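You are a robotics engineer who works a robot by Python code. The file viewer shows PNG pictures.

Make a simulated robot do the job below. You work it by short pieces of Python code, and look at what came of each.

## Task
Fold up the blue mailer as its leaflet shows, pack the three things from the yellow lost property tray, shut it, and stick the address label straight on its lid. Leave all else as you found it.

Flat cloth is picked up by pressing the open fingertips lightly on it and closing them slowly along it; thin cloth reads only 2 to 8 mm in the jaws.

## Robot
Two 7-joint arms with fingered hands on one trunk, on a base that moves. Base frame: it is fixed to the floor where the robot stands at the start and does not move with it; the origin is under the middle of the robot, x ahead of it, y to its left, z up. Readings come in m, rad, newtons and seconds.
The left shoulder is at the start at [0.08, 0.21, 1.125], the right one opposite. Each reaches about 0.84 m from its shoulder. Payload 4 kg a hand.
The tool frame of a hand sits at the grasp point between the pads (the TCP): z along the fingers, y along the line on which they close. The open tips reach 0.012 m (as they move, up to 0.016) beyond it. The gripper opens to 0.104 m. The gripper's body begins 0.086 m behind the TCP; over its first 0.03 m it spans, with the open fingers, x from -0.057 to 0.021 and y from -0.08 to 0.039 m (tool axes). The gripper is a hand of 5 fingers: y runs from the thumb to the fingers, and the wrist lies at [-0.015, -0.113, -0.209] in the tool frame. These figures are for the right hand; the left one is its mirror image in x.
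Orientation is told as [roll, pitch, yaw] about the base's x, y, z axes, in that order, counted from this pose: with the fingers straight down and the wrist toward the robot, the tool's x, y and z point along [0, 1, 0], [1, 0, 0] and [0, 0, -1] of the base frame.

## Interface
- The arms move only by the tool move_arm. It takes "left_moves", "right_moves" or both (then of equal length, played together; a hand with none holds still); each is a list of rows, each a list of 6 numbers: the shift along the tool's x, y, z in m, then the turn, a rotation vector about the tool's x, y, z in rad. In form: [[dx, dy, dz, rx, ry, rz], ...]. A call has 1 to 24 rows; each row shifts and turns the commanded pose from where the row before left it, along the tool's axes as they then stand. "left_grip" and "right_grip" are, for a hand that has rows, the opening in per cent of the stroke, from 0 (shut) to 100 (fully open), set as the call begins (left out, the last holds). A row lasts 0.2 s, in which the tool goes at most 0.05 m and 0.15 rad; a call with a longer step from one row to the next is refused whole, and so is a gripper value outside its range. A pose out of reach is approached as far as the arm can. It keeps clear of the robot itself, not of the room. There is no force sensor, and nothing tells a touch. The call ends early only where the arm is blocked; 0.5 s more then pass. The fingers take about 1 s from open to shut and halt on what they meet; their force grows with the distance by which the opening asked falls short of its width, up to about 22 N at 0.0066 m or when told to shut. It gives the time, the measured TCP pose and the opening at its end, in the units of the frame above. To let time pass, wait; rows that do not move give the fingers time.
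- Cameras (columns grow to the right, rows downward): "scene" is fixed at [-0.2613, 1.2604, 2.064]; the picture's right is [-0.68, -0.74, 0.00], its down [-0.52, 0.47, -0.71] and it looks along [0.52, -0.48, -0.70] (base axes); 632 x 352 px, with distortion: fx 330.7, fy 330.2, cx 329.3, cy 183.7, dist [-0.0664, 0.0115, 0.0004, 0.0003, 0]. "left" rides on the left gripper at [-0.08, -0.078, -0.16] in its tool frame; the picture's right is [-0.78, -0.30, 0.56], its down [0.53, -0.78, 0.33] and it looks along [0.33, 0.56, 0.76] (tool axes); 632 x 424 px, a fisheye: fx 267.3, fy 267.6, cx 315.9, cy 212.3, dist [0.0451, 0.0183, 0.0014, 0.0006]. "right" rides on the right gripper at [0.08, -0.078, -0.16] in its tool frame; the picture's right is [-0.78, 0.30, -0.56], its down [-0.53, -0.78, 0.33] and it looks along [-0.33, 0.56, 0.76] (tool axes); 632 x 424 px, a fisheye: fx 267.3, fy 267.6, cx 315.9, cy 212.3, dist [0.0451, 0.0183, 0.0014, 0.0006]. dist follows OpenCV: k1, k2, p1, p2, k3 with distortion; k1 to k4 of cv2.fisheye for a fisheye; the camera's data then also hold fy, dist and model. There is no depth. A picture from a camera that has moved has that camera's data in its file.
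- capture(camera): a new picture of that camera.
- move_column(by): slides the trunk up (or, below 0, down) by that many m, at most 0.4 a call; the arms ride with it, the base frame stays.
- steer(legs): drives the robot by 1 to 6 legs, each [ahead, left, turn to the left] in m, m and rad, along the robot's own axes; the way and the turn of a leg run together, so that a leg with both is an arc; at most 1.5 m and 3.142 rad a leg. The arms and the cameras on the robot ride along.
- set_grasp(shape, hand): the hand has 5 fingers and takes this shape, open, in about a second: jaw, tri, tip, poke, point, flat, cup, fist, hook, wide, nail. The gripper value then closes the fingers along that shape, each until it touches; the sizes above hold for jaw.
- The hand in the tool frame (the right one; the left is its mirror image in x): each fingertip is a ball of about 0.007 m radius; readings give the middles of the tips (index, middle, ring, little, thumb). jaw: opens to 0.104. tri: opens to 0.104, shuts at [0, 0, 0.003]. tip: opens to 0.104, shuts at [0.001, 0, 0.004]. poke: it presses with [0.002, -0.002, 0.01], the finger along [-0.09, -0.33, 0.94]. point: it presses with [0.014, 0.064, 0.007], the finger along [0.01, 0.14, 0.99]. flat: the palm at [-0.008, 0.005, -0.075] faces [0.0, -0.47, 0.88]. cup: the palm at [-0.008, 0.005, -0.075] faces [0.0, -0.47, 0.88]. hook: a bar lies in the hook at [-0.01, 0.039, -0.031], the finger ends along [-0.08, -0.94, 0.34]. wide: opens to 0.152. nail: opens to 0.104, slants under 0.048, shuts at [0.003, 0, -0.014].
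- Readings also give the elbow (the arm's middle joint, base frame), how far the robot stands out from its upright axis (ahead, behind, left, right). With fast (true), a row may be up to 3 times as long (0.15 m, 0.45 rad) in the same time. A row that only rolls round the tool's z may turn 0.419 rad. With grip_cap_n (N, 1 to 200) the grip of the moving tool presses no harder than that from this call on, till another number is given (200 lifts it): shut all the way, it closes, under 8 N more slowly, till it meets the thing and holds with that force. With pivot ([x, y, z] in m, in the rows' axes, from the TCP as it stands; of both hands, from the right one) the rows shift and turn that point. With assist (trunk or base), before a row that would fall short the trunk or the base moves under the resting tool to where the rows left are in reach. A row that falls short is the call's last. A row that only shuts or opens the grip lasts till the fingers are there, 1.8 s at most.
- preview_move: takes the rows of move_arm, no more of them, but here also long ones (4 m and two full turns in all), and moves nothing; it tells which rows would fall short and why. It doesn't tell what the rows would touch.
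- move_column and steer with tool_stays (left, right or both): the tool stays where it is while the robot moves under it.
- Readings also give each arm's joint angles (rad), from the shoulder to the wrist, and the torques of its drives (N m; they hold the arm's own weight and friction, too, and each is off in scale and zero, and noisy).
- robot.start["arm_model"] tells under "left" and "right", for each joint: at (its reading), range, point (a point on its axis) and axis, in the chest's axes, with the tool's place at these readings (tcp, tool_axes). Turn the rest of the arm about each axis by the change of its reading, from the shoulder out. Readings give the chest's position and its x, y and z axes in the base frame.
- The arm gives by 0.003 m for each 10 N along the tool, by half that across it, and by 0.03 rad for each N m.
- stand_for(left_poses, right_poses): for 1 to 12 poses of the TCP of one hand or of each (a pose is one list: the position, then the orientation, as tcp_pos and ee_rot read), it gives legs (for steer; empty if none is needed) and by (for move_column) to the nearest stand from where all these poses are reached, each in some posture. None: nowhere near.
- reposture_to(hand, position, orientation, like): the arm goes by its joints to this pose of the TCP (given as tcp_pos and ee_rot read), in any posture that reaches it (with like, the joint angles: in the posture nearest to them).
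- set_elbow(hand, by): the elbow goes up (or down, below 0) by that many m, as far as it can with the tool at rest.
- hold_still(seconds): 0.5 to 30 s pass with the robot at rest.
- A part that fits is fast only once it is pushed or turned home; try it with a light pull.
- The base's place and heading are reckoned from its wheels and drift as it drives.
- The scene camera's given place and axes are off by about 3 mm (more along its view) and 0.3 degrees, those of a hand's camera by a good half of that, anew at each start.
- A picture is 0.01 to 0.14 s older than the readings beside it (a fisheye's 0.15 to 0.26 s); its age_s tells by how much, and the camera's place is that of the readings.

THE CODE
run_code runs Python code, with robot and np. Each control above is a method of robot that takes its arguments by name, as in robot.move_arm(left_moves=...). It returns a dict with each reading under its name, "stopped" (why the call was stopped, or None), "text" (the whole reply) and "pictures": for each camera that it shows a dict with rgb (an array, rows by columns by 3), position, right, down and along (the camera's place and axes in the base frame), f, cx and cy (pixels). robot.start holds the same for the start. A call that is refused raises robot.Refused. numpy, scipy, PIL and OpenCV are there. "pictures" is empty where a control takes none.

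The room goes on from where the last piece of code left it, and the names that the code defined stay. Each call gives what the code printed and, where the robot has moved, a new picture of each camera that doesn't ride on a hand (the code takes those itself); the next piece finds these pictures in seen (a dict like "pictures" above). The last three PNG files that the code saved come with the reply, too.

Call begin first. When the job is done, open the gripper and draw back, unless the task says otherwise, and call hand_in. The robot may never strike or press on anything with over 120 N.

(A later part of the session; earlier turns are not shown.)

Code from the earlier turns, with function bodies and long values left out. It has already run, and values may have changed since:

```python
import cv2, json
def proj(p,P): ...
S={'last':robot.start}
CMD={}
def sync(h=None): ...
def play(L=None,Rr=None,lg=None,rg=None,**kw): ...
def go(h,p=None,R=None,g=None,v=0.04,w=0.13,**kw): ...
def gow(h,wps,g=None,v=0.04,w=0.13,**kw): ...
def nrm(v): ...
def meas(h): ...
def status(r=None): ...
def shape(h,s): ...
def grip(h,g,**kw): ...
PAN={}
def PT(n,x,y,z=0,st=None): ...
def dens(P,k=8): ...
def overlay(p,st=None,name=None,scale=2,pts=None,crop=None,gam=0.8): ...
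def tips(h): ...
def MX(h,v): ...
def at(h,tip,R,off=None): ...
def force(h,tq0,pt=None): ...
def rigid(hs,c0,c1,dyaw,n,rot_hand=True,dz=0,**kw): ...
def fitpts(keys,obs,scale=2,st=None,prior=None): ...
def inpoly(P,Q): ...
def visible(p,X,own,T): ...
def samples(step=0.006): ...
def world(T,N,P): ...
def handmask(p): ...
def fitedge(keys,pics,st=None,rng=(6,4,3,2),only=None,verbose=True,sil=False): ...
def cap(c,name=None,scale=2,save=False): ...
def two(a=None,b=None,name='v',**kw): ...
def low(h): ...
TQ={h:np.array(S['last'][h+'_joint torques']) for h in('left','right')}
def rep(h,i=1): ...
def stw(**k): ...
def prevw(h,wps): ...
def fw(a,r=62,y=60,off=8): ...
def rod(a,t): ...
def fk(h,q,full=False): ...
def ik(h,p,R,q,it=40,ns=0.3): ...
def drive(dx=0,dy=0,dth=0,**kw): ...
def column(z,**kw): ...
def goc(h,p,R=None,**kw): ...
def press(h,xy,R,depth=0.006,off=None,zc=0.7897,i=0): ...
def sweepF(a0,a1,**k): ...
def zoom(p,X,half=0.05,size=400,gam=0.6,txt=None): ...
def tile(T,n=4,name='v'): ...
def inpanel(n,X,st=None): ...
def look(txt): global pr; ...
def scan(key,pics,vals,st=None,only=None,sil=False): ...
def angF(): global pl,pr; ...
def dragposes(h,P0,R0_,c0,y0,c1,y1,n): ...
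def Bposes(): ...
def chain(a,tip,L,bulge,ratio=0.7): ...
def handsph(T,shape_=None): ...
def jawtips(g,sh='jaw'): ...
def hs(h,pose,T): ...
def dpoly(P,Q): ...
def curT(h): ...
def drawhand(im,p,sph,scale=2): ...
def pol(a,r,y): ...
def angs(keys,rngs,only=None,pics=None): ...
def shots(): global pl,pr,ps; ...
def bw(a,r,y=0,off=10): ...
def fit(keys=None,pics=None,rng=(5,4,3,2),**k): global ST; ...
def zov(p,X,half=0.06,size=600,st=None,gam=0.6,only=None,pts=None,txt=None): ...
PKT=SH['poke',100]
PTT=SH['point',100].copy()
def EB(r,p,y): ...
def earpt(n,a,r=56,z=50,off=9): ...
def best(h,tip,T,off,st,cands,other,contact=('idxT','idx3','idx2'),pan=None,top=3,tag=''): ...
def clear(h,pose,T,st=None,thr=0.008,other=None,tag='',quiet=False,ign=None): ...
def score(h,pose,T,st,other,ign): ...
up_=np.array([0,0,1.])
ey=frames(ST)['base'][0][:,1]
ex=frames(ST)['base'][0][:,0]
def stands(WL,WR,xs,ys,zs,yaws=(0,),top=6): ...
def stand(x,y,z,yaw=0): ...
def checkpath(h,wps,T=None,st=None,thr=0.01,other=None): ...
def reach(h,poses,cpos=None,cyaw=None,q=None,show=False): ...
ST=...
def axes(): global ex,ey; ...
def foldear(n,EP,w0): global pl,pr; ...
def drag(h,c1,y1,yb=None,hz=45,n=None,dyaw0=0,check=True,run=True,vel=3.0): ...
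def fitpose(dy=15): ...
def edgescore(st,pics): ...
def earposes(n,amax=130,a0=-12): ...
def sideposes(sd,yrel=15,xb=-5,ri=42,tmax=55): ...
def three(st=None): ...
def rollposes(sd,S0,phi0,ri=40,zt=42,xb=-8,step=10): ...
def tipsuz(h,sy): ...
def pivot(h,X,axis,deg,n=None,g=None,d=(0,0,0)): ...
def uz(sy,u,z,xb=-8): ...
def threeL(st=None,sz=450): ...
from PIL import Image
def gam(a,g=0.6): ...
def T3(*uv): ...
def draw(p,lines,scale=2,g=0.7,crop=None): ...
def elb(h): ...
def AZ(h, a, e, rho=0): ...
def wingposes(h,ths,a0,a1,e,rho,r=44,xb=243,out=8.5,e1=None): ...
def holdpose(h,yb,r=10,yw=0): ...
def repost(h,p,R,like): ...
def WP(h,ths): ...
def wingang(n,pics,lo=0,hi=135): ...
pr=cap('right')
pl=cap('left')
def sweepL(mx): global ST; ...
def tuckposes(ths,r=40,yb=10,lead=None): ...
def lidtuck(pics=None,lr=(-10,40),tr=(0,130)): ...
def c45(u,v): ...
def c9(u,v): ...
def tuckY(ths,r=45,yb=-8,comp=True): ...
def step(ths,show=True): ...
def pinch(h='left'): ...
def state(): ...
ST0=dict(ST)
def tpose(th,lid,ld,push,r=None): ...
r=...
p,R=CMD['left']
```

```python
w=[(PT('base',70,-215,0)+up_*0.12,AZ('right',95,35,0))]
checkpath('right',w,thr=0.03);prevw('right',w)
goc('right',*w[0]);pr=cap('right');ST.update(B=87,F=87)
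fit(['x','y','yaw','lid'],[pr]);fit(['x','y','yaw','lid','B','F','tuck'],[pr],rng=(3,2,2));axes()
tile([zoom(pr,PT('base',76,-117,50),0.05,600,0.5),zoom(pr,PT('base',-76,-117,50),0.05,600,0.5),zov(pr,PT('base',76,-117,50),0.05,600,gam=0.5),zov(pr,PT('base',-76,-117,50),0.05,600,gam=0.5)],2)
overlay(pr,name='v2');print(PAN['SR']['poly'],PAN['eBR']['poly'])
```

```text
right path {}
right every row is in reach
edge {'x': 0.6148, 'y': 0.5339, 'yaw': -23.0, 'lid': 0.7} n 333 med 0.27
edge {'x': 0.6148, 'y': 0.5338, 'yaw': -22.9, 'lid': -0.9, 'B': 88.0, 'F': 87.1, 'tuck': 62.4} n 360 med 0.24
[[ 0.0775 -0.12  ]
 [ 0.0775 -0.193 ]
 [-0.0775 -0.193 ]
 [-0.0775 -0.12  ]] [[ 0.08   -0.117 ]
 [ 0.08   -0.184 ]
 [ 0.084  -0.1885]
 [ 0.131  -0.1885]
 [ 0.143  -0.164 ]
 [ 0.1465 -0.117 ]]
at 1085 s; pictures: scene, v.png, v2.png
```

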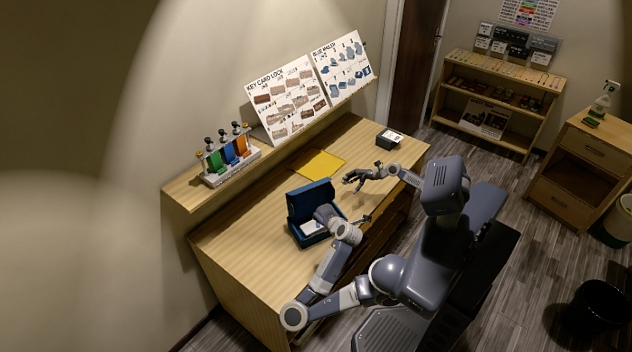

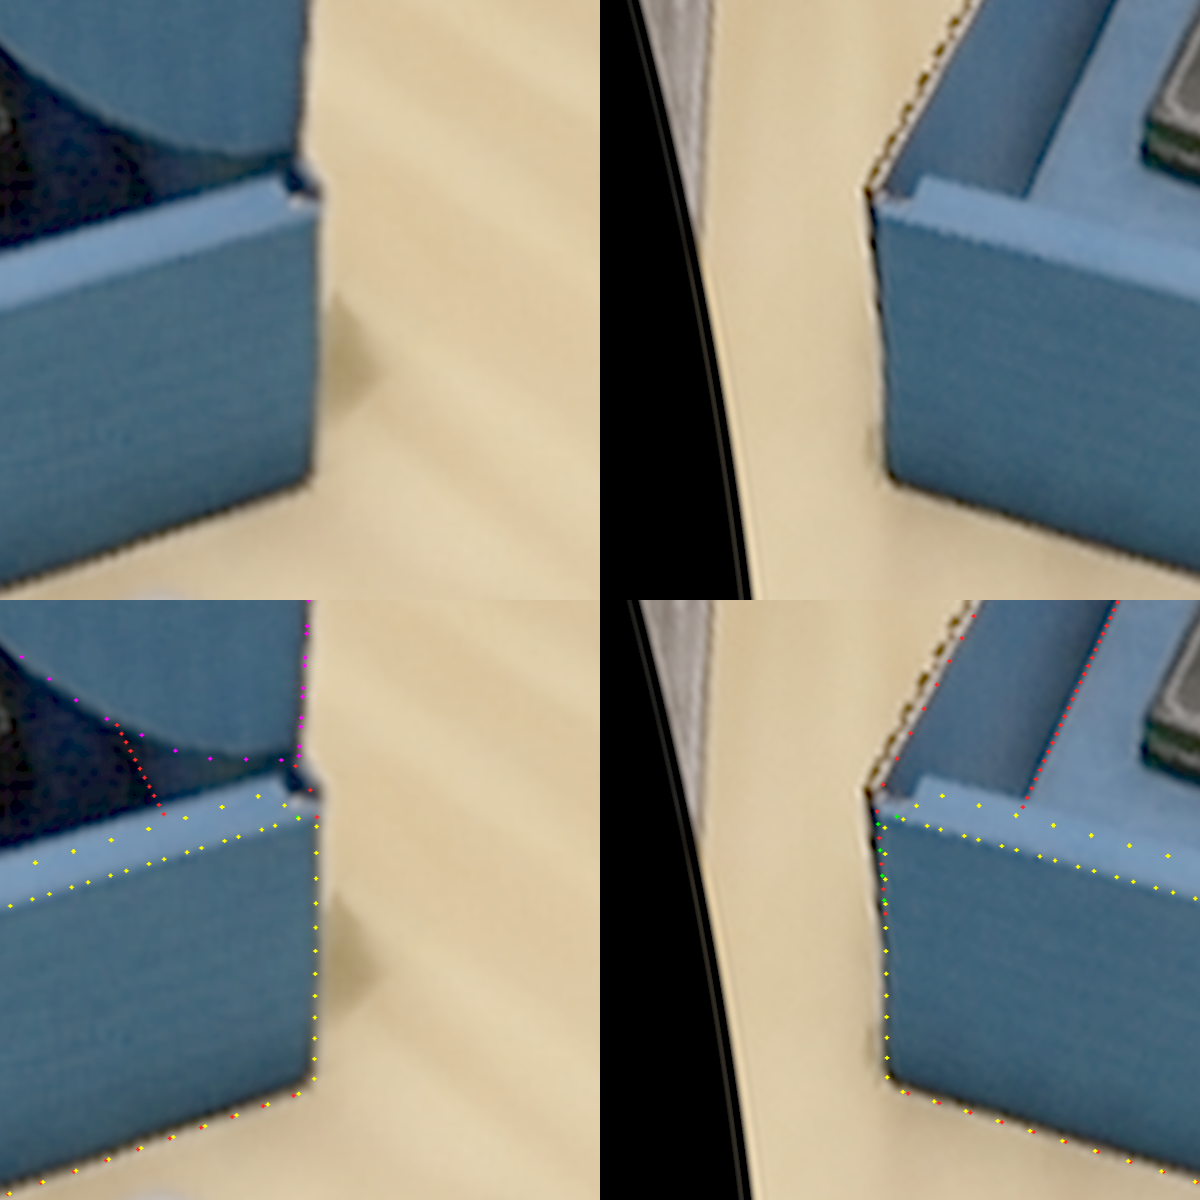

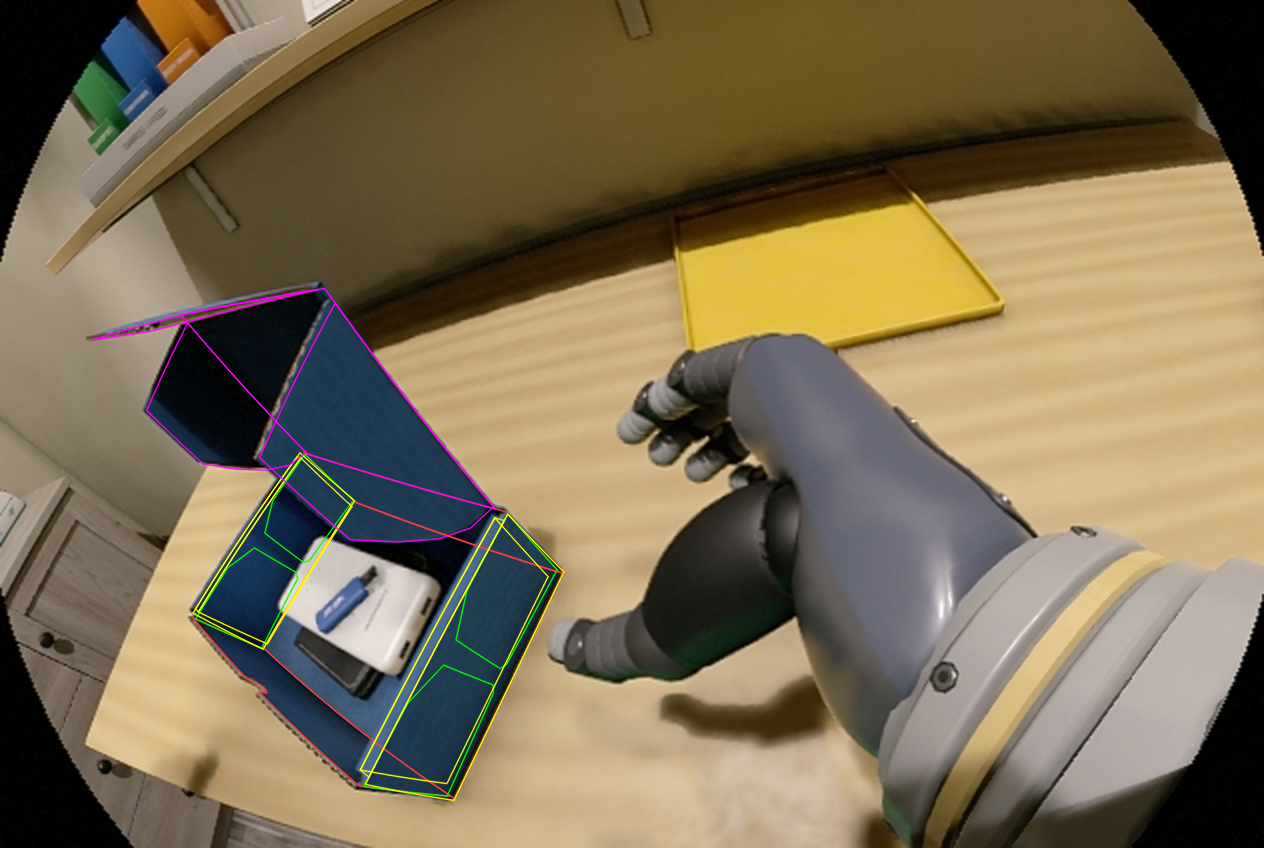

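```python
ST0=dict(ST);yT=-30
def closepose(phi,t,g=100,pitch=0,r=38,yT=None,out=8.5,st0=None,T=None):
    yT=globals()['yT'] if yT is None else yT;st0=st0 or ST0
    st={**st0,'lid':180-st0['B']-phi,'tuck':t};T=jawtips(g) if T is None else T
    return at('left',PT('tuck',297.4+r,yT,-out,st),EB(0,pitch,0),T[4]),st
for g in (100,85,70,55):
    for pitch in (0,-6,-12):
        o=[]
        for phi,t in ((32,103),(22,100)):
            P,st=closepose(phi,t,g,pitch);o.append(clear('left',P,jawtips(g),st,thr=0.02,quiet=True,ign={'tuck':['thT']}))
        print(g,pitch,o)
```

```text
100 0 [[('lid', 'th2', 12), ('tuck', 'th3', 3)], [('F', 'thT', 12), ('lid', 'midT', -5), ('tuck', 'th3', 2)]]
100 -6 [[('lid', 'th2', 16), ('tuck', 'th3', 4)], [('F', 'thT', 12), ('lid', 'midT', 6), ('tuck', 'th3', 3)]]
100 -12 [[('lid', 'th2', 20), ('tuck', 'th3', 4)], [('F', 'thT', 12), ('lid', 'th2', 16), ('tuck', 'th3', 3)]]
85 0 [[('lid', 'midT', 5), ('tuck', 'th3', 4)], [('F', 'thT', 12), ('lid', 'ringT', -8), ('tuck', 'th3', 3)]]
85 -6 [[('lid', 'midT', 14), ('tuck', 'th3', 4)], [('F', 'thT', 12), ('lid', 'midT', -1), ('tuck', 'th3', 3)]]
85 -12 [[('tuck', 'th3', 5)], [('F', 'thT', 12), ('lid', 'midT', 9), ('tuck', 'th3', 4)]]
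70 0 [[('lid', 'midT', -3), ('tuck', 'th3', 4)], [('F', 'thT', 12), ('lid', 'idx3', -8), ('tuck', 'th3', 4)]]
70 -6 [[('lid', 'midT', 5), ('tuck', 'th3', 5)], [('F', 'thT', 12), ('lid', 'midT', -8), ('tuck', 'th3', 4)]]
70 -12 [[('lid', 'midT', 12), ('tuck', 'th3', 5)], [('F', 'thT', 12), ('lid', 'midT', 0), ('tuck', 'th3', 5)]]
55 0 [[('lid', 'ringT', -8), ('tuck', 'th3', 5)], [('F', 'thT', 12), ('lid', 'mid3', -8), ('tuck', 'th3', 4)]]
55 -6 [[('lid', 'midT', -4), ('tuck', 'th3', 5)], [('F', 'thT', 12), ('lid', 'mid3', -8), ('tuck', 'th3', 5)]]
55 -12 [[('lid', 'midT', 1), ('tuck', 'th3', 6)], [('F', 'thT', 12), ('lid', 'midT', -8), ('tuck', 'th3', 5)]]
at 1085 s; pictures: none, as the robot has not moved
```

```python
GC=78;TC=jawtips(GC)
def closeauto(phi,t,gap=1.0,pmax=0,**k):
    for pitch in np.arange(pmax,-30,-0.5):
        P,st=closepose(phi,t,GC,pitch,**k);T=k.get('T');T=TC if T is None else T
        X=P[0]+MX('left',T[:3])@P[1].T
        if min(-inpanel('lid',x,st)[2] for x in X)-8.5>=gap: break
    return P,st,pitch
seq=[(92,62),(80,69),(68,72),(55,75),(45,78),(37,84),(33,94),(31,102),(27,102),(22,100)]
CP=[closeauto(*s) for s in seq];print([c[2] for c in CP])
for (P,st,_),s in zip(CP,seq): clear('left',P,TC,st,thr=0.015,ign={'tuck':['thT','th3']},tag=s)
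print(reach('left',[c[0] for c in CP],show=True))
res=[]
for nm,T in (('point',PTT),('poke',PKT)):
  for yB in (-30,-55):
    for a in (80,100,120):
      for e in (45,60,75):
        for rho in (-20,0,20):
            P=at('right',PT('B',76.4+52,yB,-8.5,ST0),AZ('right',a,e,rho),np.array(T[0]))
            cl=[]
            for c in (CP[0],CP[3],CP[7],CP[9]):
                o=clear('right',P,T,c[1],thr=0.03,other=hs('left',c[0],TC),quiet=True,ign={'B':['idxT','idx3']})
                cl+=[(d-(10 if n.startswith('other') else 0),n,p_) for n,p_,d in o if n!='desk' and not(p_ in('idxT','idx3'))]
            m=min(cl+[(30,'','')])
            if m[0]>1: res.append((m[0],reach('right',[P]),nm,yB,a,e,rho,m))
for r in sorted(res,key=lambda r:-min(r[0]/10,r[1]*2))[:14]: print(r)
```

```text
[np.float64(0.0), np.float64(0.0), np.float64(0.0), np.float64(0.0), np.float64(0.0), np.float64(0.0), np.float64(0.0), np.float64(-0.5), np.float64(-4.5), np.float64(-9.5)]
(92, 62) tuck-th2:13
(80, 69) 
(68, 72) 
(55, 75) 
(45, 78) 
(37, 84) lid-midT:11
(33, 94) lid-midT:4
(31, 102) lid-midT:1 tuck-th2:15
(27, 102) lid-midT:1 tuck-th2:15
(22, 100) F-thT:12 lid-midT:1
[-0.19  1.56 -0.97  0.64  0.82 -1.31  0.39] e 0.000 elbow [0.42 0.74 1.13]
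[-0.06  1.48 -1.02  0.94  0.82 -1.39  0.52] e 0.000 elbow [0.42 0.77 1.11]
[ 0.04  1.44 -1.1   1.14  0.85 -1.41  0.63] e 0.000 elbow [0.42 0.81 1.1 ]
[ 0.13  1.4  -1.21  1.31  0.87 -1.4   0.74] e 0.000 elbow [0.41 0.83 1.09]
[ 0.19  1.37 -1.29  1.41  0.86 -1.36  0.82] e 0.000 elbow [0.41 0.85 1.08]
[ 0.22  1.34 -1.35  1.45  0.83 -1.32  0.86] e 0.000 elbow [0.41 0.86 1.07]
[ 0.22  1.31 -1.37  1.45  0.8  -1.3   0.87] e 0.000 elbow [0.4  0.86 1.07]
[ 0.22  1.29 -1.38  1.44  0.77 -1.28  0.87] e 0.000 elbow [0.4  0.86 1.06]
[ 0.26  1.23 -1.39  1.51  0.66 -1.25  0.91] e 0.000 elbow [0.39 0.87 1.04]
[ 0.3   1.14 -1.41  1.59  0.5  -1.21  0.95] e 0.000 elbow [0.38 0.88 1.02]
0.6
at 1085 s; pictures: none, as the robot has not moved
```

```python
res=[]
for yT_ in (-30,-70):
 yT=yT_;CPs=[closeauto(*s) for s in (seq[0],seq[3],seq[7],seq[9])];OH=[hs('left',c[0],TC) for c in CPs]
 for nm,T in (('point',PTT),('poke',PKT)):
  for yB in ((-40,) if yT_==-30 else (-75,-95)):
    for a in (90,110,130):
      for e in (35,50,65):
        for rho in (-20,0,25):
            P=at('right',PT('B',76.4+52,yB,-8.5,ST0),AZ('right',a,e,rho),np.array(T[0]))
            cl=[]
            for k,(c,oh) in enumerate(zip(CPs,OH)):
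                o=clear('right',P,T,c[1],thr=0.03,other=oh,quiet=True,ign={'B':['idxT','idx3']})
                cl+=[(d-(10 if n.startswith('other') else 0),n,p_,k) for n,p_,d in o if not(p_ in('idxT','idx3'))]
            m=min(cl+[(30,'','',0)])
            if m[0]>-6: res.append((m[0],float(reach('right',[P])),nm,yT,yB,a,e,rho,m))
for r in sorted(res,key=lambda r:-min(r[0]/10,r[1]*2))[:20]: print(r)
```

```text
(5, 0.5, 'point', -70, -95, 130, 50, 25, (5, 'SR', 'thT', 0))
(2, 0.48, 'point', -70, -95, 110, 35, 25, (2, 'B', 'idx2', 0))
(2, 0.71, 'point', -70, -95, 130, 35, 0, (2, 'SR', 'thT', 0))
(1, 0.75, 'point', -70, -95, 130, 65, 25, (1, 'SR', 'thT', 0))
(0, 0.64, 'point', -70, -95, 110, 50, 25, (0, 'SR', 'thT', 0))
(0, 0.83, 'point', -70, -95, 130, 50, -20, (0, 'lid', 'thT', 1))
(8, -0.042, 'point', -70, -95, 130, 35, 25, (8, 'SR', 'thT', 0))
(-1, 0.77, 'point', -70, -95, 130, 35, -20, (-1, 'SR', 'thT', 0))
(-2, 0.56, 'point', -70, -95, 110, 35, -20, (-2, 'SR', 'thT', 0))
(-2, 0.83, 'point', -70, -95, 130, 50, 0, (-2, 'SR', 'thT', 0))
(-2, 0.66, 'poke', -70, -95, 130, 35, -20, (-2, 'lid', 'th2', 0))
(0, -0.127, 'poke', -70, -95, 130, 35, 25, (0, 'SR', 'th2', 0))
(-3, 0.9, 'point', -70, -95, 130, 65, 0, (-3, 'SR', 'thT', 0))
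(-3, 0.45, 'poke', -70, -95, 130, 35, 0, (-3, 'SR', 'th2', 0))
(-3, 0.74, 'poke', -70, -95, 130, 50, 0, (-3, 'lid', 'th2', 0))
(-4, 0.5, 'point', -70, -95, 110, 35, 0, (-4, 'SR', 'thT', 0))
(-4, 0.74, 'point', -70, -95, 110, 65, 0, (-4, 'lid', 'thT', 3))
(-4, 0.67, 'poke', -70, -95, 130, 65, 25, (-4, 'SR', 'th2', 0))
(-5, 0.8, 'point', -70, -95, 110, 65, 25, (-5, 'SR', 'thT', 0))
(-5, 0.64, 'poke', -70, -95, 110, 35, 0, (-5, 'SR', 'th2', 0))
at 1085 s; pictures: none, as the robot has not moved
```

```python
res=[]
for yT_ in (-10,-40):
 yT=yT_;CPs=[closeauto(*s) for s in (seq[0],seq[3],seq[7],seq[9])];OH=[hs('left',c[0],TC) for c in CPs]
 for nm,T in (('point',PTT),('poke',PKT)):
    yB=yT_-5
    for a in (100,115,130):
      for e in (45,60,75):
        for rho in (70,90,110):
            P=at('right',PT('B',76.4+52,yB,-8.5,ST0),AZ('right',a,e,rho),np.array(T[0]))
            cl=[]
            for k,(c,oh) in enumerate(zip(CPs,OH)):
                o=clear('right',P,T,c[1],thr=0.03,other=oh,quiet=True,ign={'B':['idxT','idx3']})
                cl+=[(d-(10 if n.startswith('other') else 0),n,p_,k) for n,p_,d in o if not(p_ in('idxT','idx3'))]
            m=min(cl+[(30,'','',0)])
            if m[0]>-3: res.append((m[0],float(reach('right',[P])),nm,yT,yB,a,e,rho,m))
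for r in sorted(res,key=lambda r:-min(r[0]/10,r[1]*2))[:20]: print(r)
```

```text
(1, 0.08, 'point', -40, -45, 100, 75, 90, (1, 'B', 'idx2', 0))
(1, -0.033, 'point', -10, -15, 100, 75, 90, (1, 'B', 'idx2', 0))
(-1, 0.0, 'point', -10, -15, 115, 75, 70, (-1, 'B', 'th2', 0))
(-1, 0.14, 'point', -40, -45, 115, 75, 70, (-1, 'B', 'th2', 0))
(2, -0.057, 'point', -40, -45, 100, 60, 90, (2, 'B', 'idx2', 0))
(2, -0.07, 'point', -10, -15, 100, 60, 90, (2, 'B', 'idx2', 0))
(1, -0.204, 'point', -40, -45, 115, 60, 70, (1, 'B', 'th2', 0))
(1, -0.217, 'point', -10, -15, 115, 60, 70, (1, 'B', 'th2', 0))
(2, -0.243, 'point', -40, -45, 100, 75, 110, (2, 'B', 'idx2', 0))
(4, -0.244, 'point', -40, -45, 130, 75, 70, (4, 'B', 'idx2', 0))
(3, -0.253, 'point', -40, -45, 115, 75, 90, (3, 'B', 'idx2', 0))
(2, -0.254, 'point', -10, -15, 100, 75, 110, (2, 'B', 'idx2', 0))
(4, -0.254, 'point', -10, -15, 130, 75, 70, (4, 'B', 'idx2', 0))
(3, -0.262, 'point', -10, -15, 115, 75, 90, (3, 'B', 'idx2', 0))
(3, -0.294, 'point', -40, -45, 100, 45, 90, (3, 'B', 'idx2', 0))
(3, -0.303, 'point', -10, -15, 100, 45, 90, (3, 'B', 'idx2', 0))
(1, -0.318, 'poke', -40, -45, 130, 60, 70, (1, 'B', 'idx2', 0))
(1, -0.319, 'point', -40, -45, 115, 45, 70, (1, 'B', 'th2', 0))
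(1, -0.325, 'point', -10, -15, 115, 45, 70, (1, 'B', 'th2', 0))
(1, -0.34, 'poke', -10, -15, 130, 60, 70, (1, 'B', 'idx2', 0))
at 1085 s; pictures: none, as the robot has not moved
```

```python
res=[];yT=-82;CP=[closeauto(*s) for s in seq];OH=[hs('left',c[0],TC) for c in CP]
for yB in (-92,-98):
    for a in (120,130):
      for e in (40,50):
        for rho in (10,25,40):
            P=at('right',PT('B',76.4+54,yB,-8.5,ST0),AZ('right',a,e,rho),np.array(PTT[0]))
            cl=[]
            for k in (0,2,4,7,9):
                o=clear('right',P,PTT,CP[k][1],thr=0.03,other=OH[k],quiet=True,ign={'B':['idxT','idx3']})
                cl+=[(d-(10 if n.startswith('other') else 0),n,p_,k) for n,p_,d in o if not(p_ in('idxT','idx3'))]
            print(yB,a,e,rho,float(reach('right',[P])),sorted(cl)[:1],[c for c in sorted(cl) if c[1].startswith('other')][:1])
print(reach('left',[c[0] for c in CP]))
```

```text
-92 120 40 10 0.66 [(-2, 'SR', 'thT', 0)] []
-92 120 40 25 0.67 [(2, 'SR', 'thT', 0)] []
-92 120 40 40 0.12 [(4, 'SR', 'thT', 0)] []
-92 120 50 10 0.74 [(-5, 'SR', 'thT', 0)] []
-92 120 50 25 0.75 [(0, 'SR', 'thT', 0)] []
-92 120 50 40 0.46 [(3, 'SR', 'thT', 0)] []
-92 130 40 10 0.68 [(0, 'SR', 'thT', 0)] []
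-92 130 40 25 0.2 [(4, 'SR', 'thT', 0)] []
-92 130 40 40 -0.245 [(8, 'SR', 'thT', 0)] []
-92 130 50 10 0.77 [(-2, 'SR', 'thT', 0)] []
-92 130 50 25 0.5 [(2, 'SR', 'thT', 0)] []
-92 130 50 40 -0.131 [(7, 'B', 'idx2', 0)] []
-98 120 40 10 0.67 [(4, 'B', 'idx2', 0)] []
-98 120 40 25 0.67 [(5, 'B', 'idx2', 0)] []
-98 120 40 40 0.12 [(6, 'B', 'idx2', 0)] []
-98 120 50 10 0.75 [(1, 'SR', 'thT', 0)] []
-98 120 50 25 0.75 [(4, 'B', 'idx2', 0)] []
-98 120 50 40 0.46 [(5, 'B', 'idx2', 0)] []
-98 130 40 10 0.67 [(6, 'SR', 'thT', 0)] []
-98 130 40 25 0.2 [(8, 'B', 'idx2', 0)] []
-98 130 40 40 -0.246 [(9, 'B', 'idx2', 0)] []
-98 130 50 10 0.76 [(4, 'SR', 'thT', 0)] []
-98 130 50 25 0.5 [(6, 'B', 'idx2', 0)] []
-98 130 50 40 -0.131 [(7, 'B', 'idx2', 0)] []
0.53
at 1085 s; pictures: none, as the robot has not moved
```

```python
yT=-88
grip('right',100);shape('right','point');TR_=curT('right');print(TR_[[0,4]])
grip('left',100);shape('left','jaw');grip('left',GC);TC=curT('left');print(TC)
def backpose(gap): return at('right',PT('B',76.4+54,-99,-8.5-gap,ST0),AZ('right',122,42,22),TR_[0])
B3=backpose(3);wr=[(B3[0]-ey*0.05+ex*0.006+up_*0.02,B3[1]),(B3[0]-ey*0.02+ex*0.003,B3[1]),B3]
checkpath('right',wr,thr=0.02);prevw('right',wr)
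P0,st0,_=closeauto(93,62,T=TC);wl=[(P0[0]+up_*0.06-ex*0.09+ey*0.06,EB(0,-10,0)),(P0[0]+up_*0.05,P0[1]),(P0[0]+up_*0.008,P0[1])]
checkpath('left',wl,thr=0.02);prevw('left',wl)
gow('right',wr[:1]);goc('right',*wr[1]);go('right',*B3,v=0.008);TQ['right']=np.array(S['last']['right_joint torques'])
gow('left',wl[:1]);goc('left',*wl[1]);go('left',*wl[2],v=0.015);status()
shots()
fit(['x','y','yaw','lid','tuck'],[pr]);STR=dict(ST);print(inpanel('B',tips('right')[0]));fit(['x','y','yaw','lid','tuck'],[pl]);STL=dict(ST);print(inpanel('tuck',tips('left')[4]))
Image.fromarray(np.vstack([overlay(pl,STL),overlay(pr,STR)])).save('v.png')
```

```text
[[ 0.0135  0.0617  0.0012]
 [ 0.0193  0.0344 -0.0283]]
[[ 0.0057  0.0479  0.0036]
 [-0.0113  0.0474  0.005 ]
 [-0.027   0.0493 -0.0001]
 [-0.0419  0.0473 -0.0143]
 [-0.     -0.049   0.003 ]]
right path {'B': ('idxT', 0, 11), 'eBR': ('idxT', 4, 9), 'SR': ('idxT', 4, 9), 'TR': ('thT', 11, 11), 'lid': ('idx3', 8, 11), 'IR': ('idxT', 8, 10), 'wR': ('idx3', 9, 11)}
right every row is in reach
left path {'tuck': ('thT', 7, 19)}
left every row is in reach
  L [0.6811 0.4107 1.0402] rpy [  0.4   0.2 -22.6] err [ 1.5 -0.2 -1.9] 0.5 jaw 0.081 q [-0.34  1.65 -1.1   0.5   0.89 -1.28  0.46]
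  R [0.6123 0.3737 0.8104] rpy [ 45.8 -16.4  24.2] err [ 1.  -1.3 -1. ] 0.3 point 0.0002 q [ 0.74  0.91 -1.07  0.74  2.03 -1.18 -0.81]
edge {'x': 0.6157, 'y': 0.5337, 'yaw': -23.3, 'lid': -0.4, 'tuck': 62.4} n 224 med 0.51
[ 129.7133 -100.3845   -9.8021]
edge {'x': 0.6169, 'y': 0.5324, 'yaw': -22.9, 'lid': -0.5, 'tuck': 67.4} n 327 med 0.34
[336.885  -87.3707 -17.9673]
at 1109 s; pictures: scene, v.png
```

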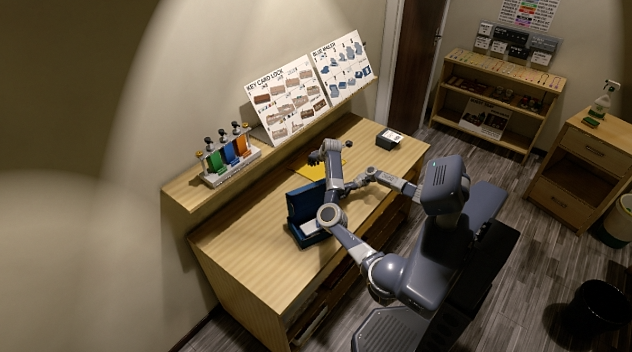

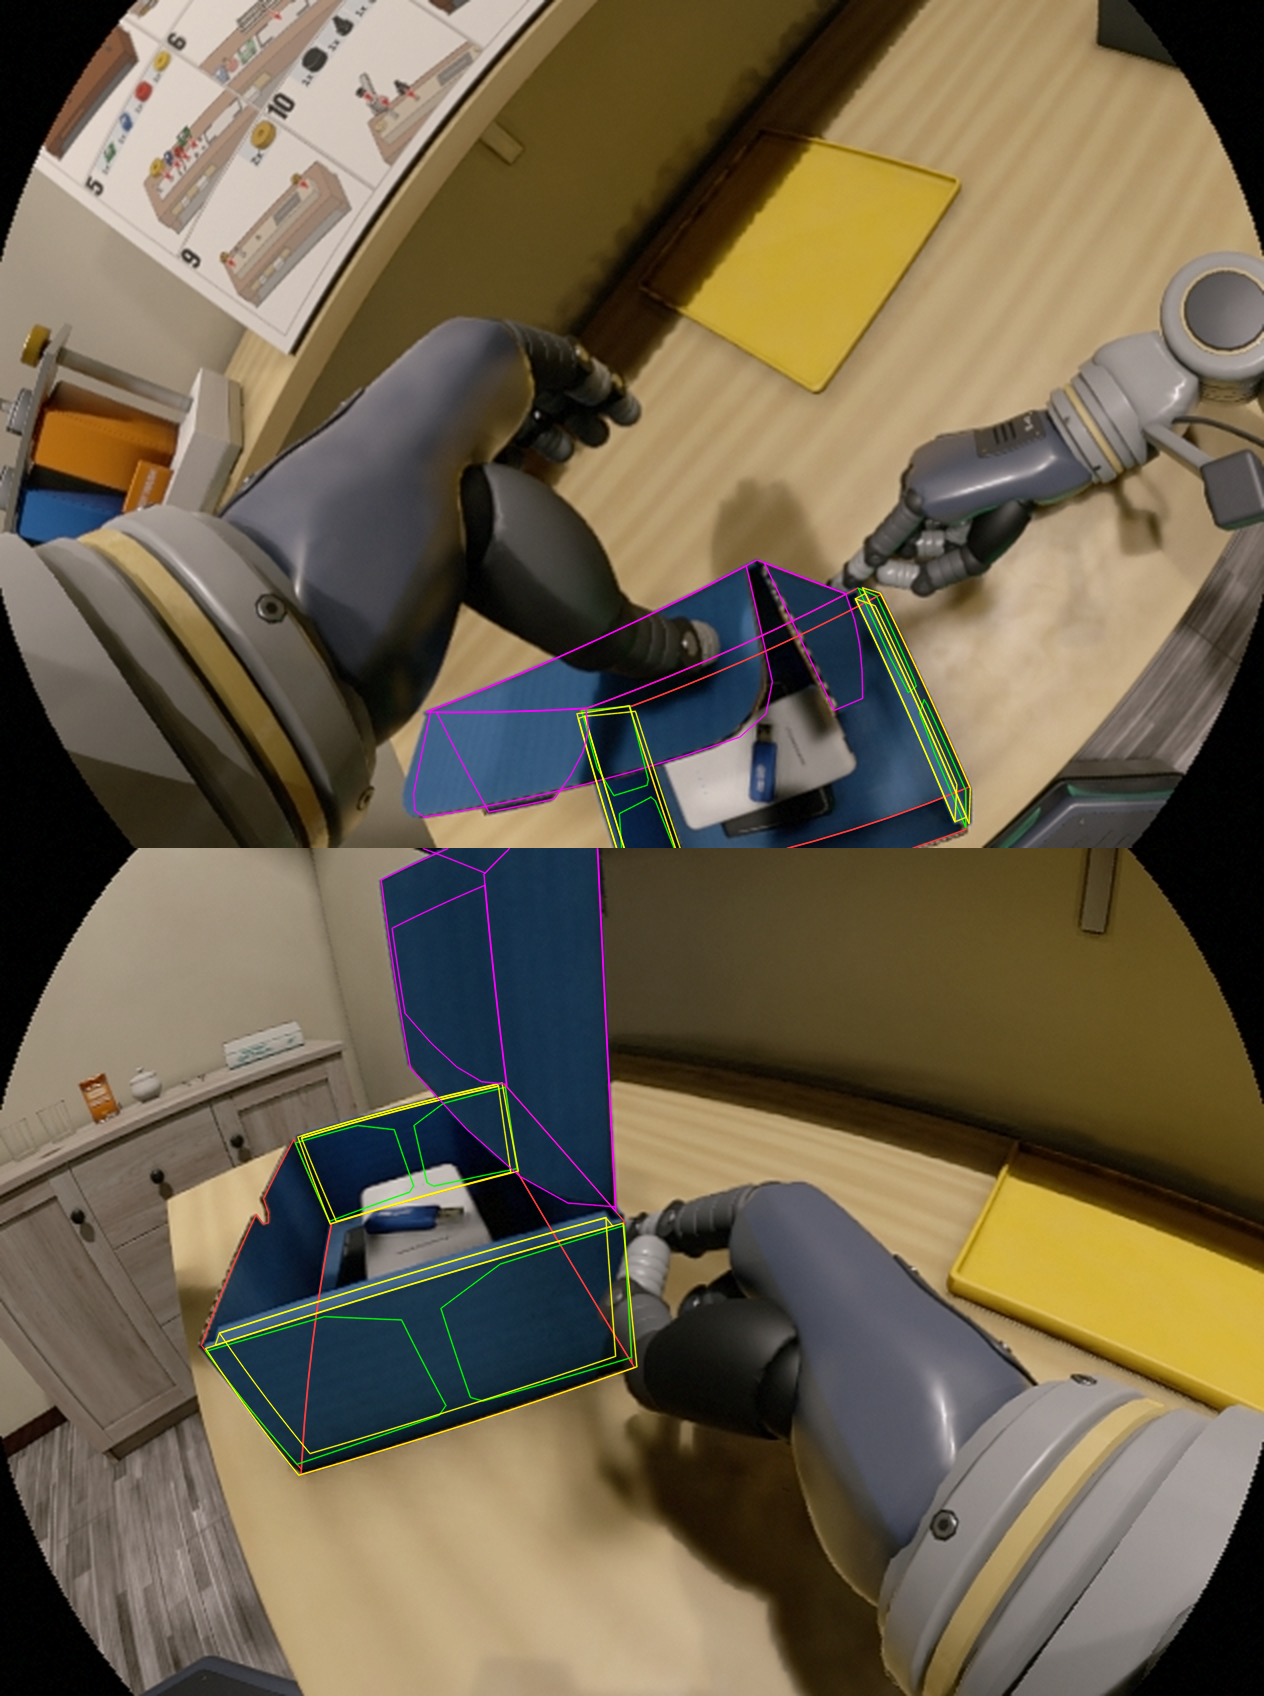

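```python
ST.update(STL);ST0=dict(STL);axes();TQ['left']=np.array(S['last']['left_joint torques'])
def cl_path(pts,n=None,**k):
    out=[]
    for (a,b),(c,d) in zip(pts[:-1],pts[1:]):
        m=n or int(max(abs(c-a)/1.5,abs(d-b)/2.5))+1
        out+=[closeauto(a+(c-a)*i/m,b+(d-b)*i/m,T=TC,**k)[0] for i in range(1,m+1)]
    return out
def look(phi,t):
    global ST
    shots();out=[]
    for p,s in ((pr,STR),(pl,STL)):
        ST={**ST,**s};l0=180-ST['B']-phi;ST['tuck']=t
        ST['lid']=scan('lid',[p],np.arange(l0-12,l0+12,1.),only=['lid','wR'])
        ST['tuck']=scan('tuck',[p],np.arange(t-20,t+15,1.));fit(['x','y','yaw','lid','tuck'],[p],rng=(4,3,2));s.update(ST)
        print('   phi %.1f'%(180-ST['B']-ST['lid']),'thumb',inpanel('tuck',tips('left')[4]).round(1),'mid',inpanel('lid',tips('left')[1]).round(1),'back',inpanel('B',tips('right')[0]).round(1),'tuck tip in F',inpanel('F',PT('tuck',362.5,0)).round(1))
    print('errL',((meas('left')[0]-CMD['left'][0])*1000).round(1),'errR',((meas('right')[0]-CMD['right'][0])*1000).round(1))
    Image.fromarray(np.vstack([overlay(pl,STL),overlay(pr,STR)])).save('v.png')
go('left',*closeauto(92,65,T=TC)[0],v=0.004)
play(L=cl_path([(92,65),(80,71),(68,73),(55,76)]));look(55,76)
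```

```text
edge {'x': 0.6123, 'y': 0.5351, 'yaw': -23.1, 'lid': 37.8, 'tuck': 72.8} n 326 med 0.22
   phi 54.3 thumb [328.4 -88.3  -4.6] mid [253.7 -77.1 -49.3] back [ 129.9 -100.9  -12.7] tuck tip in F [-248.     0.    15.4]
edge {'x': 0.6132, 'y': 0.5347, 'yaw': -23.2, 'lid': 38.4, 'tuck': 67.9} n 310 med 0.46
   phi 53.7 thumb [327.9 -88.3  -3. ] mid [253.6 -76.8 -49.8] back [ 129.9 -100.5  -12. ] tuck tip in F [-251.9    0.    13. ]
errL [ 0.9  0.5 -1.3] errR [ 0.4 -1.2  0. ]
at 1117 s; pictures: scene, v.png
```

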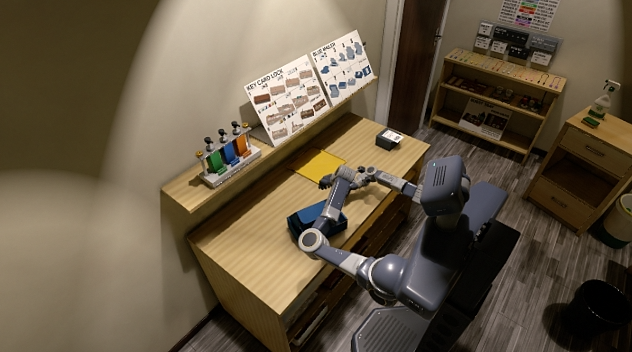

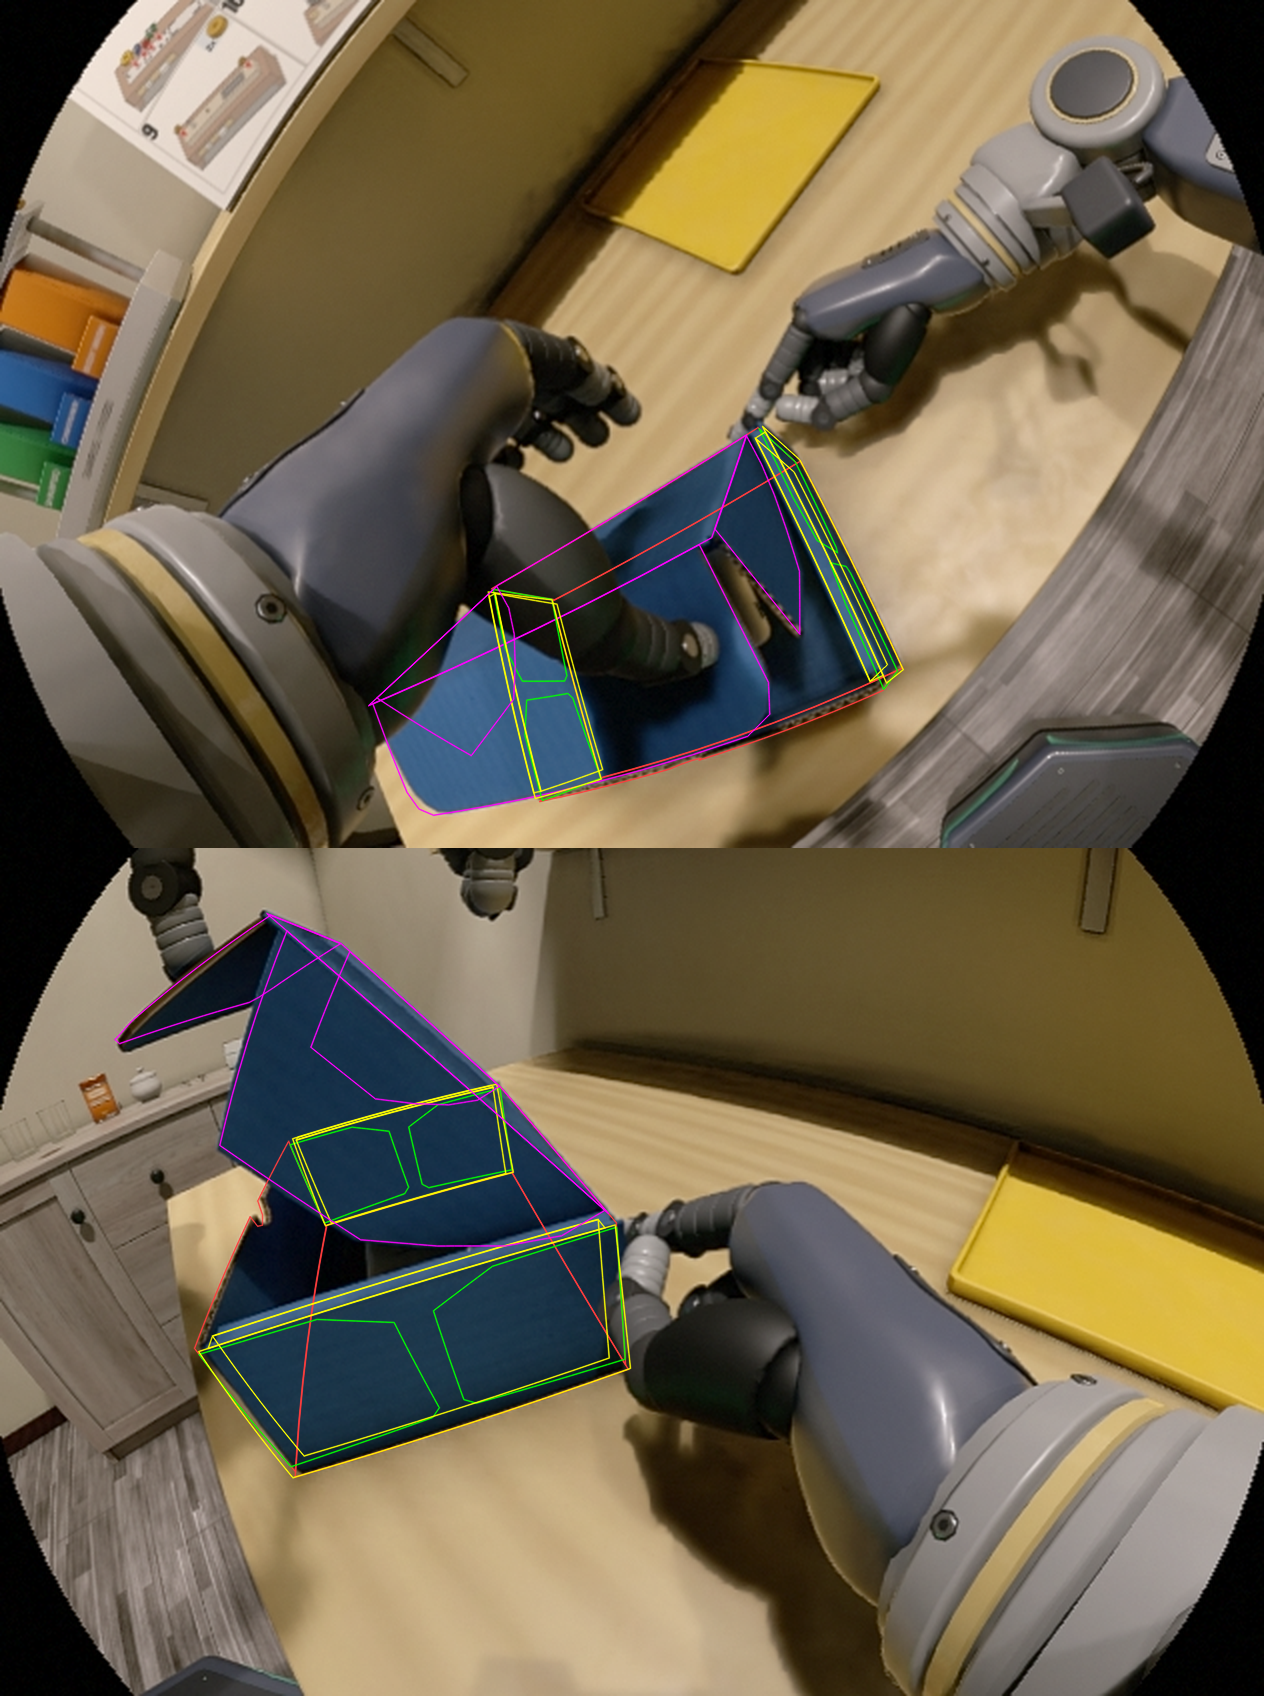

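```python
def look(phi,t):
    global ST
    shots();p=pr;ST={**ST,**STR};l0=180-ST['B']-phi;ST['tuck']=t
    ST['lid']=scan('lid',[p],np.arange(l0-12,l0+12,1.),only=['lid','wR'])
    ST['tuck']=scan('tuck',[p],np.arange(t-20,t+15,1.));fit(['x','y','yaw','lid','tuck','B','F'],[p],rng=(4,3,2));STR.update(ST)
    print('   phi %.1f'%(180-ST['B']-ST['lid']),'thumb',inpanel('tuck',tips('left')[4]).round(1),'mid',inpanel('lid',tips('left')[1]).round(1),'back',inpanel('B',tips('right')[0]).round(1),'tuck tip in F',inpanel('F',PT('tuck',362.5,0)).round(1))
    print('errL',((meas('left')[0]-CMD['left'][0])*1000).round(1),'errR',((meas('right')[0]-CMD['right'][0])*1000).round(1))
    tile([zoom(pr,PT('F',-165,-90),0.075,620,0.6),zov(pr,PT('F',-165,-90),0.075,620),overlay(pl,scale=1)[:,6:626],overlay(pr,scale=1)[:,6:626]][:2],2)
    Image.fromarray(np.hstack([overlay(pl,scale=1),overlay(pr,scale=1)])).save('v2.png')
STR.update(x=0.6157,y=0.5337,yaw=-23.3,B=91);look(54,74)
gap=-inpanel('B',tips('right')[0])[2]-7.5;print('gap',gap)
go('right',CMD['right'][0]-ex*(gap+0.5)/1000,v=0.002)
ST0.update(B=ST['B'])
play(L=cl_path([(55,76),(45,78),(37,84),(35,88)],r=36));look(35,88)
```

```text
edge {'x': 0.6154, 'y': 0.5339, 'yaw': -23.1, 'lid': 35.2, 'tuck': 72.6, 'B': 90.7, 'F': 87.7} n 328 med 0.22
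   phi 54.1 thumb [327.9 -88.3  -4.7] mid [253.5 -77.1 -49.6] back [ 129.3 -100.9  -11.9] tuck tip in F [-248.1    0.     9.7]
errL [ 0.9  0.5 -1.3] errR [ 0.4 -1.2  0. ]
gap 4.375417270074713
edge {'x': 0.6176, 'y': 0.5324, 'yaw': -22.2, 'lid': 57.6, 'tuck': 81.5, 'B': 90.3, 'F': 86.5} n 307 med 0.24
   phi 32.1 thumb [325.5 -88.   -9.2] mid [229.6 -77.1 -22.5] back [ 133.6 -101.3   -9.6] tuck tip in F [-178.9   -0.    -9.8]
errL [-0.2  1.1  1.2] errR [ 1.3 -2.   0.4]
at 1122 s; pictures: scene, v.png, v2.png
```

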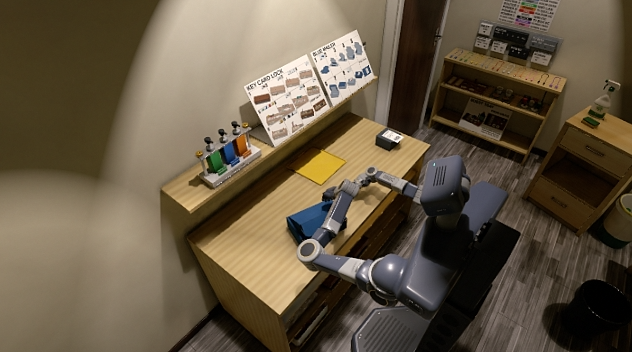

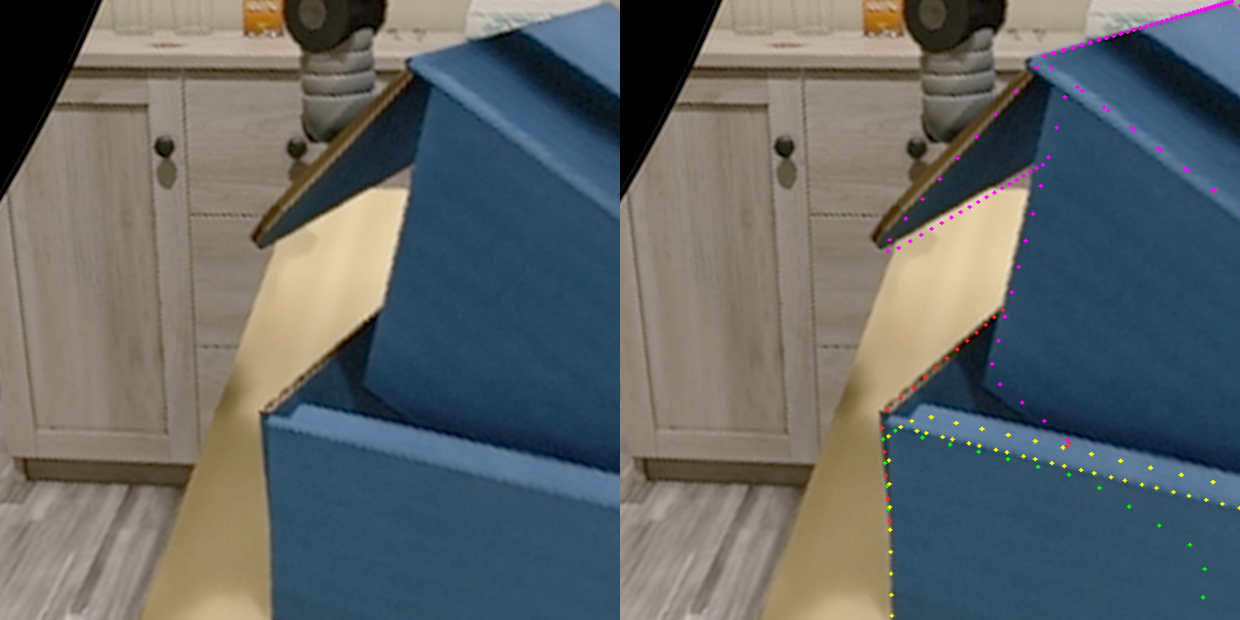

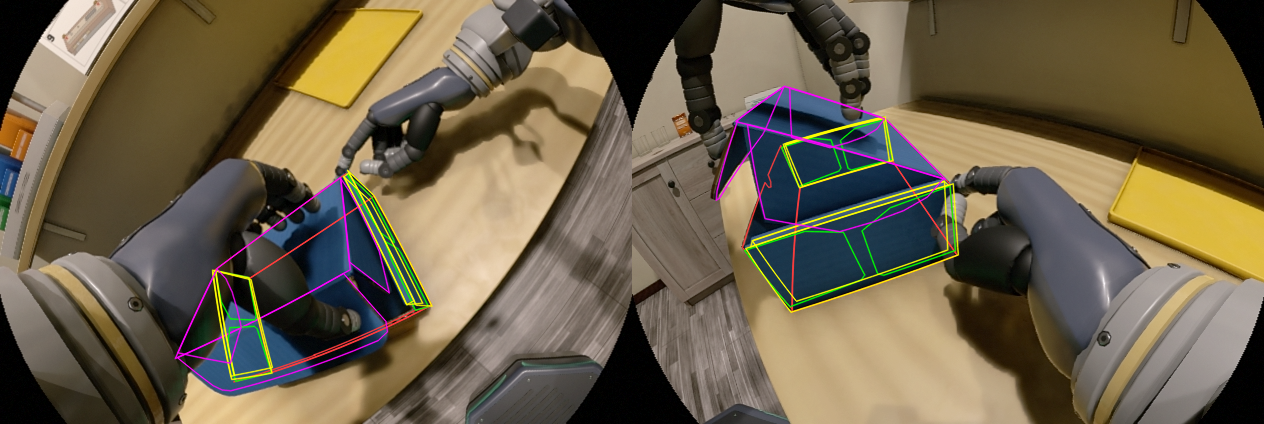

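```python
ST0.update(x=ST['x']+0.0005,y=ST['y'],yaw=ST['yaw'],B=ST['B']);axes()
def goto(phi,t,dx=0,r=30,gap=1.0):
    P,st,pitch=closeauto(phi,t,gap=gap,T=TC,r=r);go('left',P[0]+ex*dx/1000,P[1],v=0.002,w=0.02);print('pitch',pitch)
goto(32,90,1);goto(31,99,2);look(31,97)
```

```text
pitch 0.0
pitch 0.0
edge {'x': 0.6208, 'y': 0.5331, 'yaw': -21.6, 'lid': 59.8, 'tuck': 91.4, 'B': 89.7, 'F': 86.3} n 292 med 0.28
   phi 30.5 thumb [327.3 -88.5  -6.7] mid [220.5 -79.3 -16.6] back [ 131.3 -103.7   -2.8] tuck tip in F [-167.5    0.    -0.9]
errL [-1.2  0.8 -0.4] errR [ 1.2 -2.2 -0.4]
at 1125 s; pictures: scene, v.png, v2.png
```

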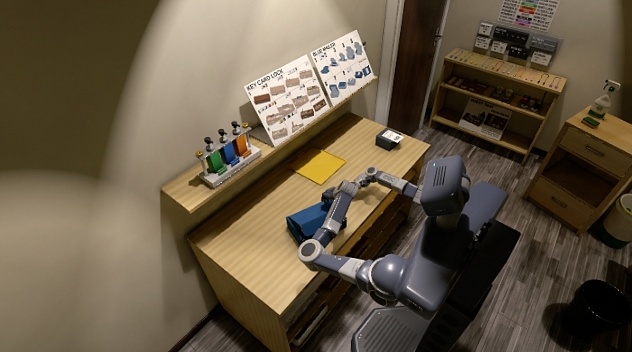

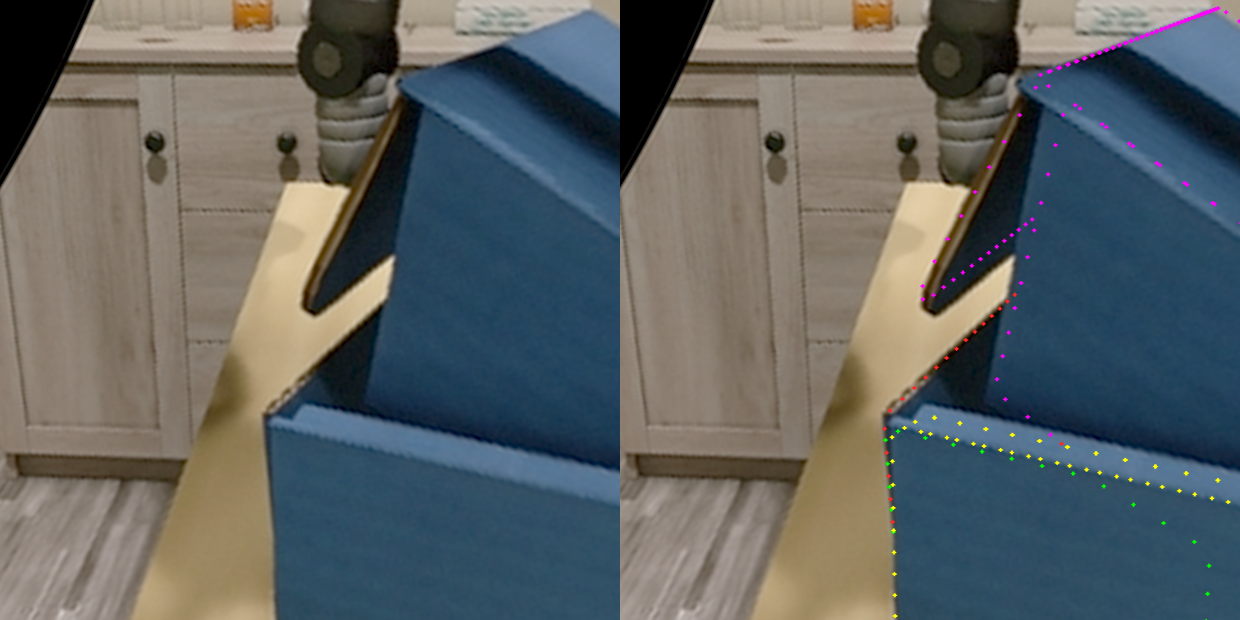

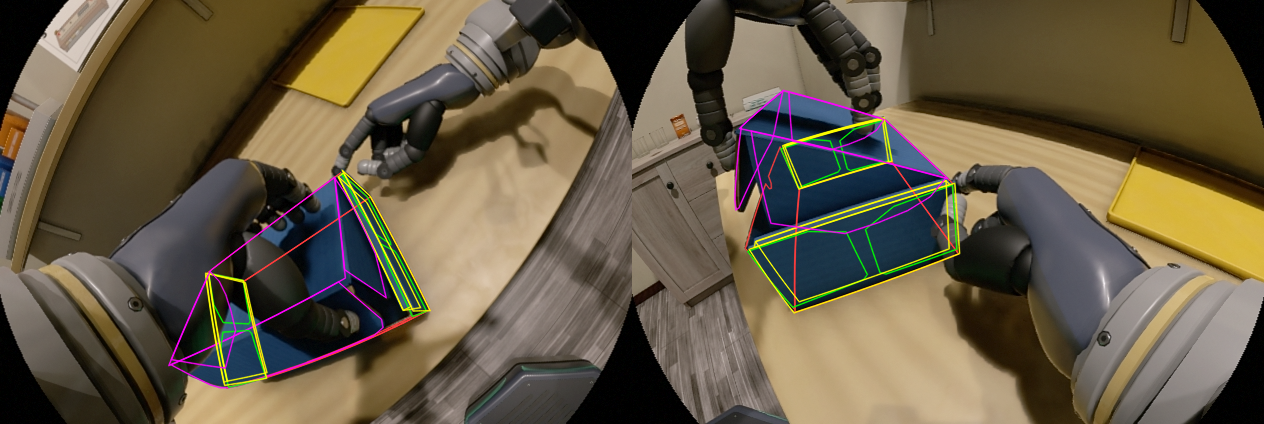

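```python
def sideview(p,yb,xr=(-110,-30),zr=(50,170),res=0.15,g=0.6,st=None):
    st=st or ST;xs=np.arange(xr[0],xr[1],res);zs=np.arange(zr[1],zr[0],-res);Xg,Zg=np.meshgrid(xs,zs)
    O=PT('base',0,yb,0,st);e=nrm(PT('base',1,yb,0,st)-O)
    P=O+Xg[...,None]*e/1000+Zg[...,None]*up_/1000
    uv=proj(p,P.reshape(-1,3)).astype(np.float32).reshape(*Xg.shape,2)
    im=np.ascontiguousarray(gam(cv2.remap(p['rgb'],uv[...,0],uv[...,1],cv2.INTER_CUBIC),g))
    for gx in np.arange(np.ceil(xr[0]/10)*10,xr[1],10):
        c=int((gx-xr[0])/res);cv2.putText(im,'%d'%gx,(c-12,14),0,0.4,(255,255,0),1)
        for gz in np.arange(np.ceil(zr[0]/10)*10,zr[1],10): cv2.circle(im,(c,int((zr[1]-gz)/res)),1,(255,0,0),-1)
    for gz in np.arange(np.ceil(zr[0]/10)*10,zr[1],10): cv2.putText(im,'%d'%gz,(0,int((zr[1]-gz)/res)+4),0,0.4,(255,255,0),1)
    return im
def sv(): Image.fromarray(np.hstack([sideview(pr,-104),sideview(pr,-117)])).save('v.png')
sv()
```

```text
at 1125 s; pictures: v.png
```

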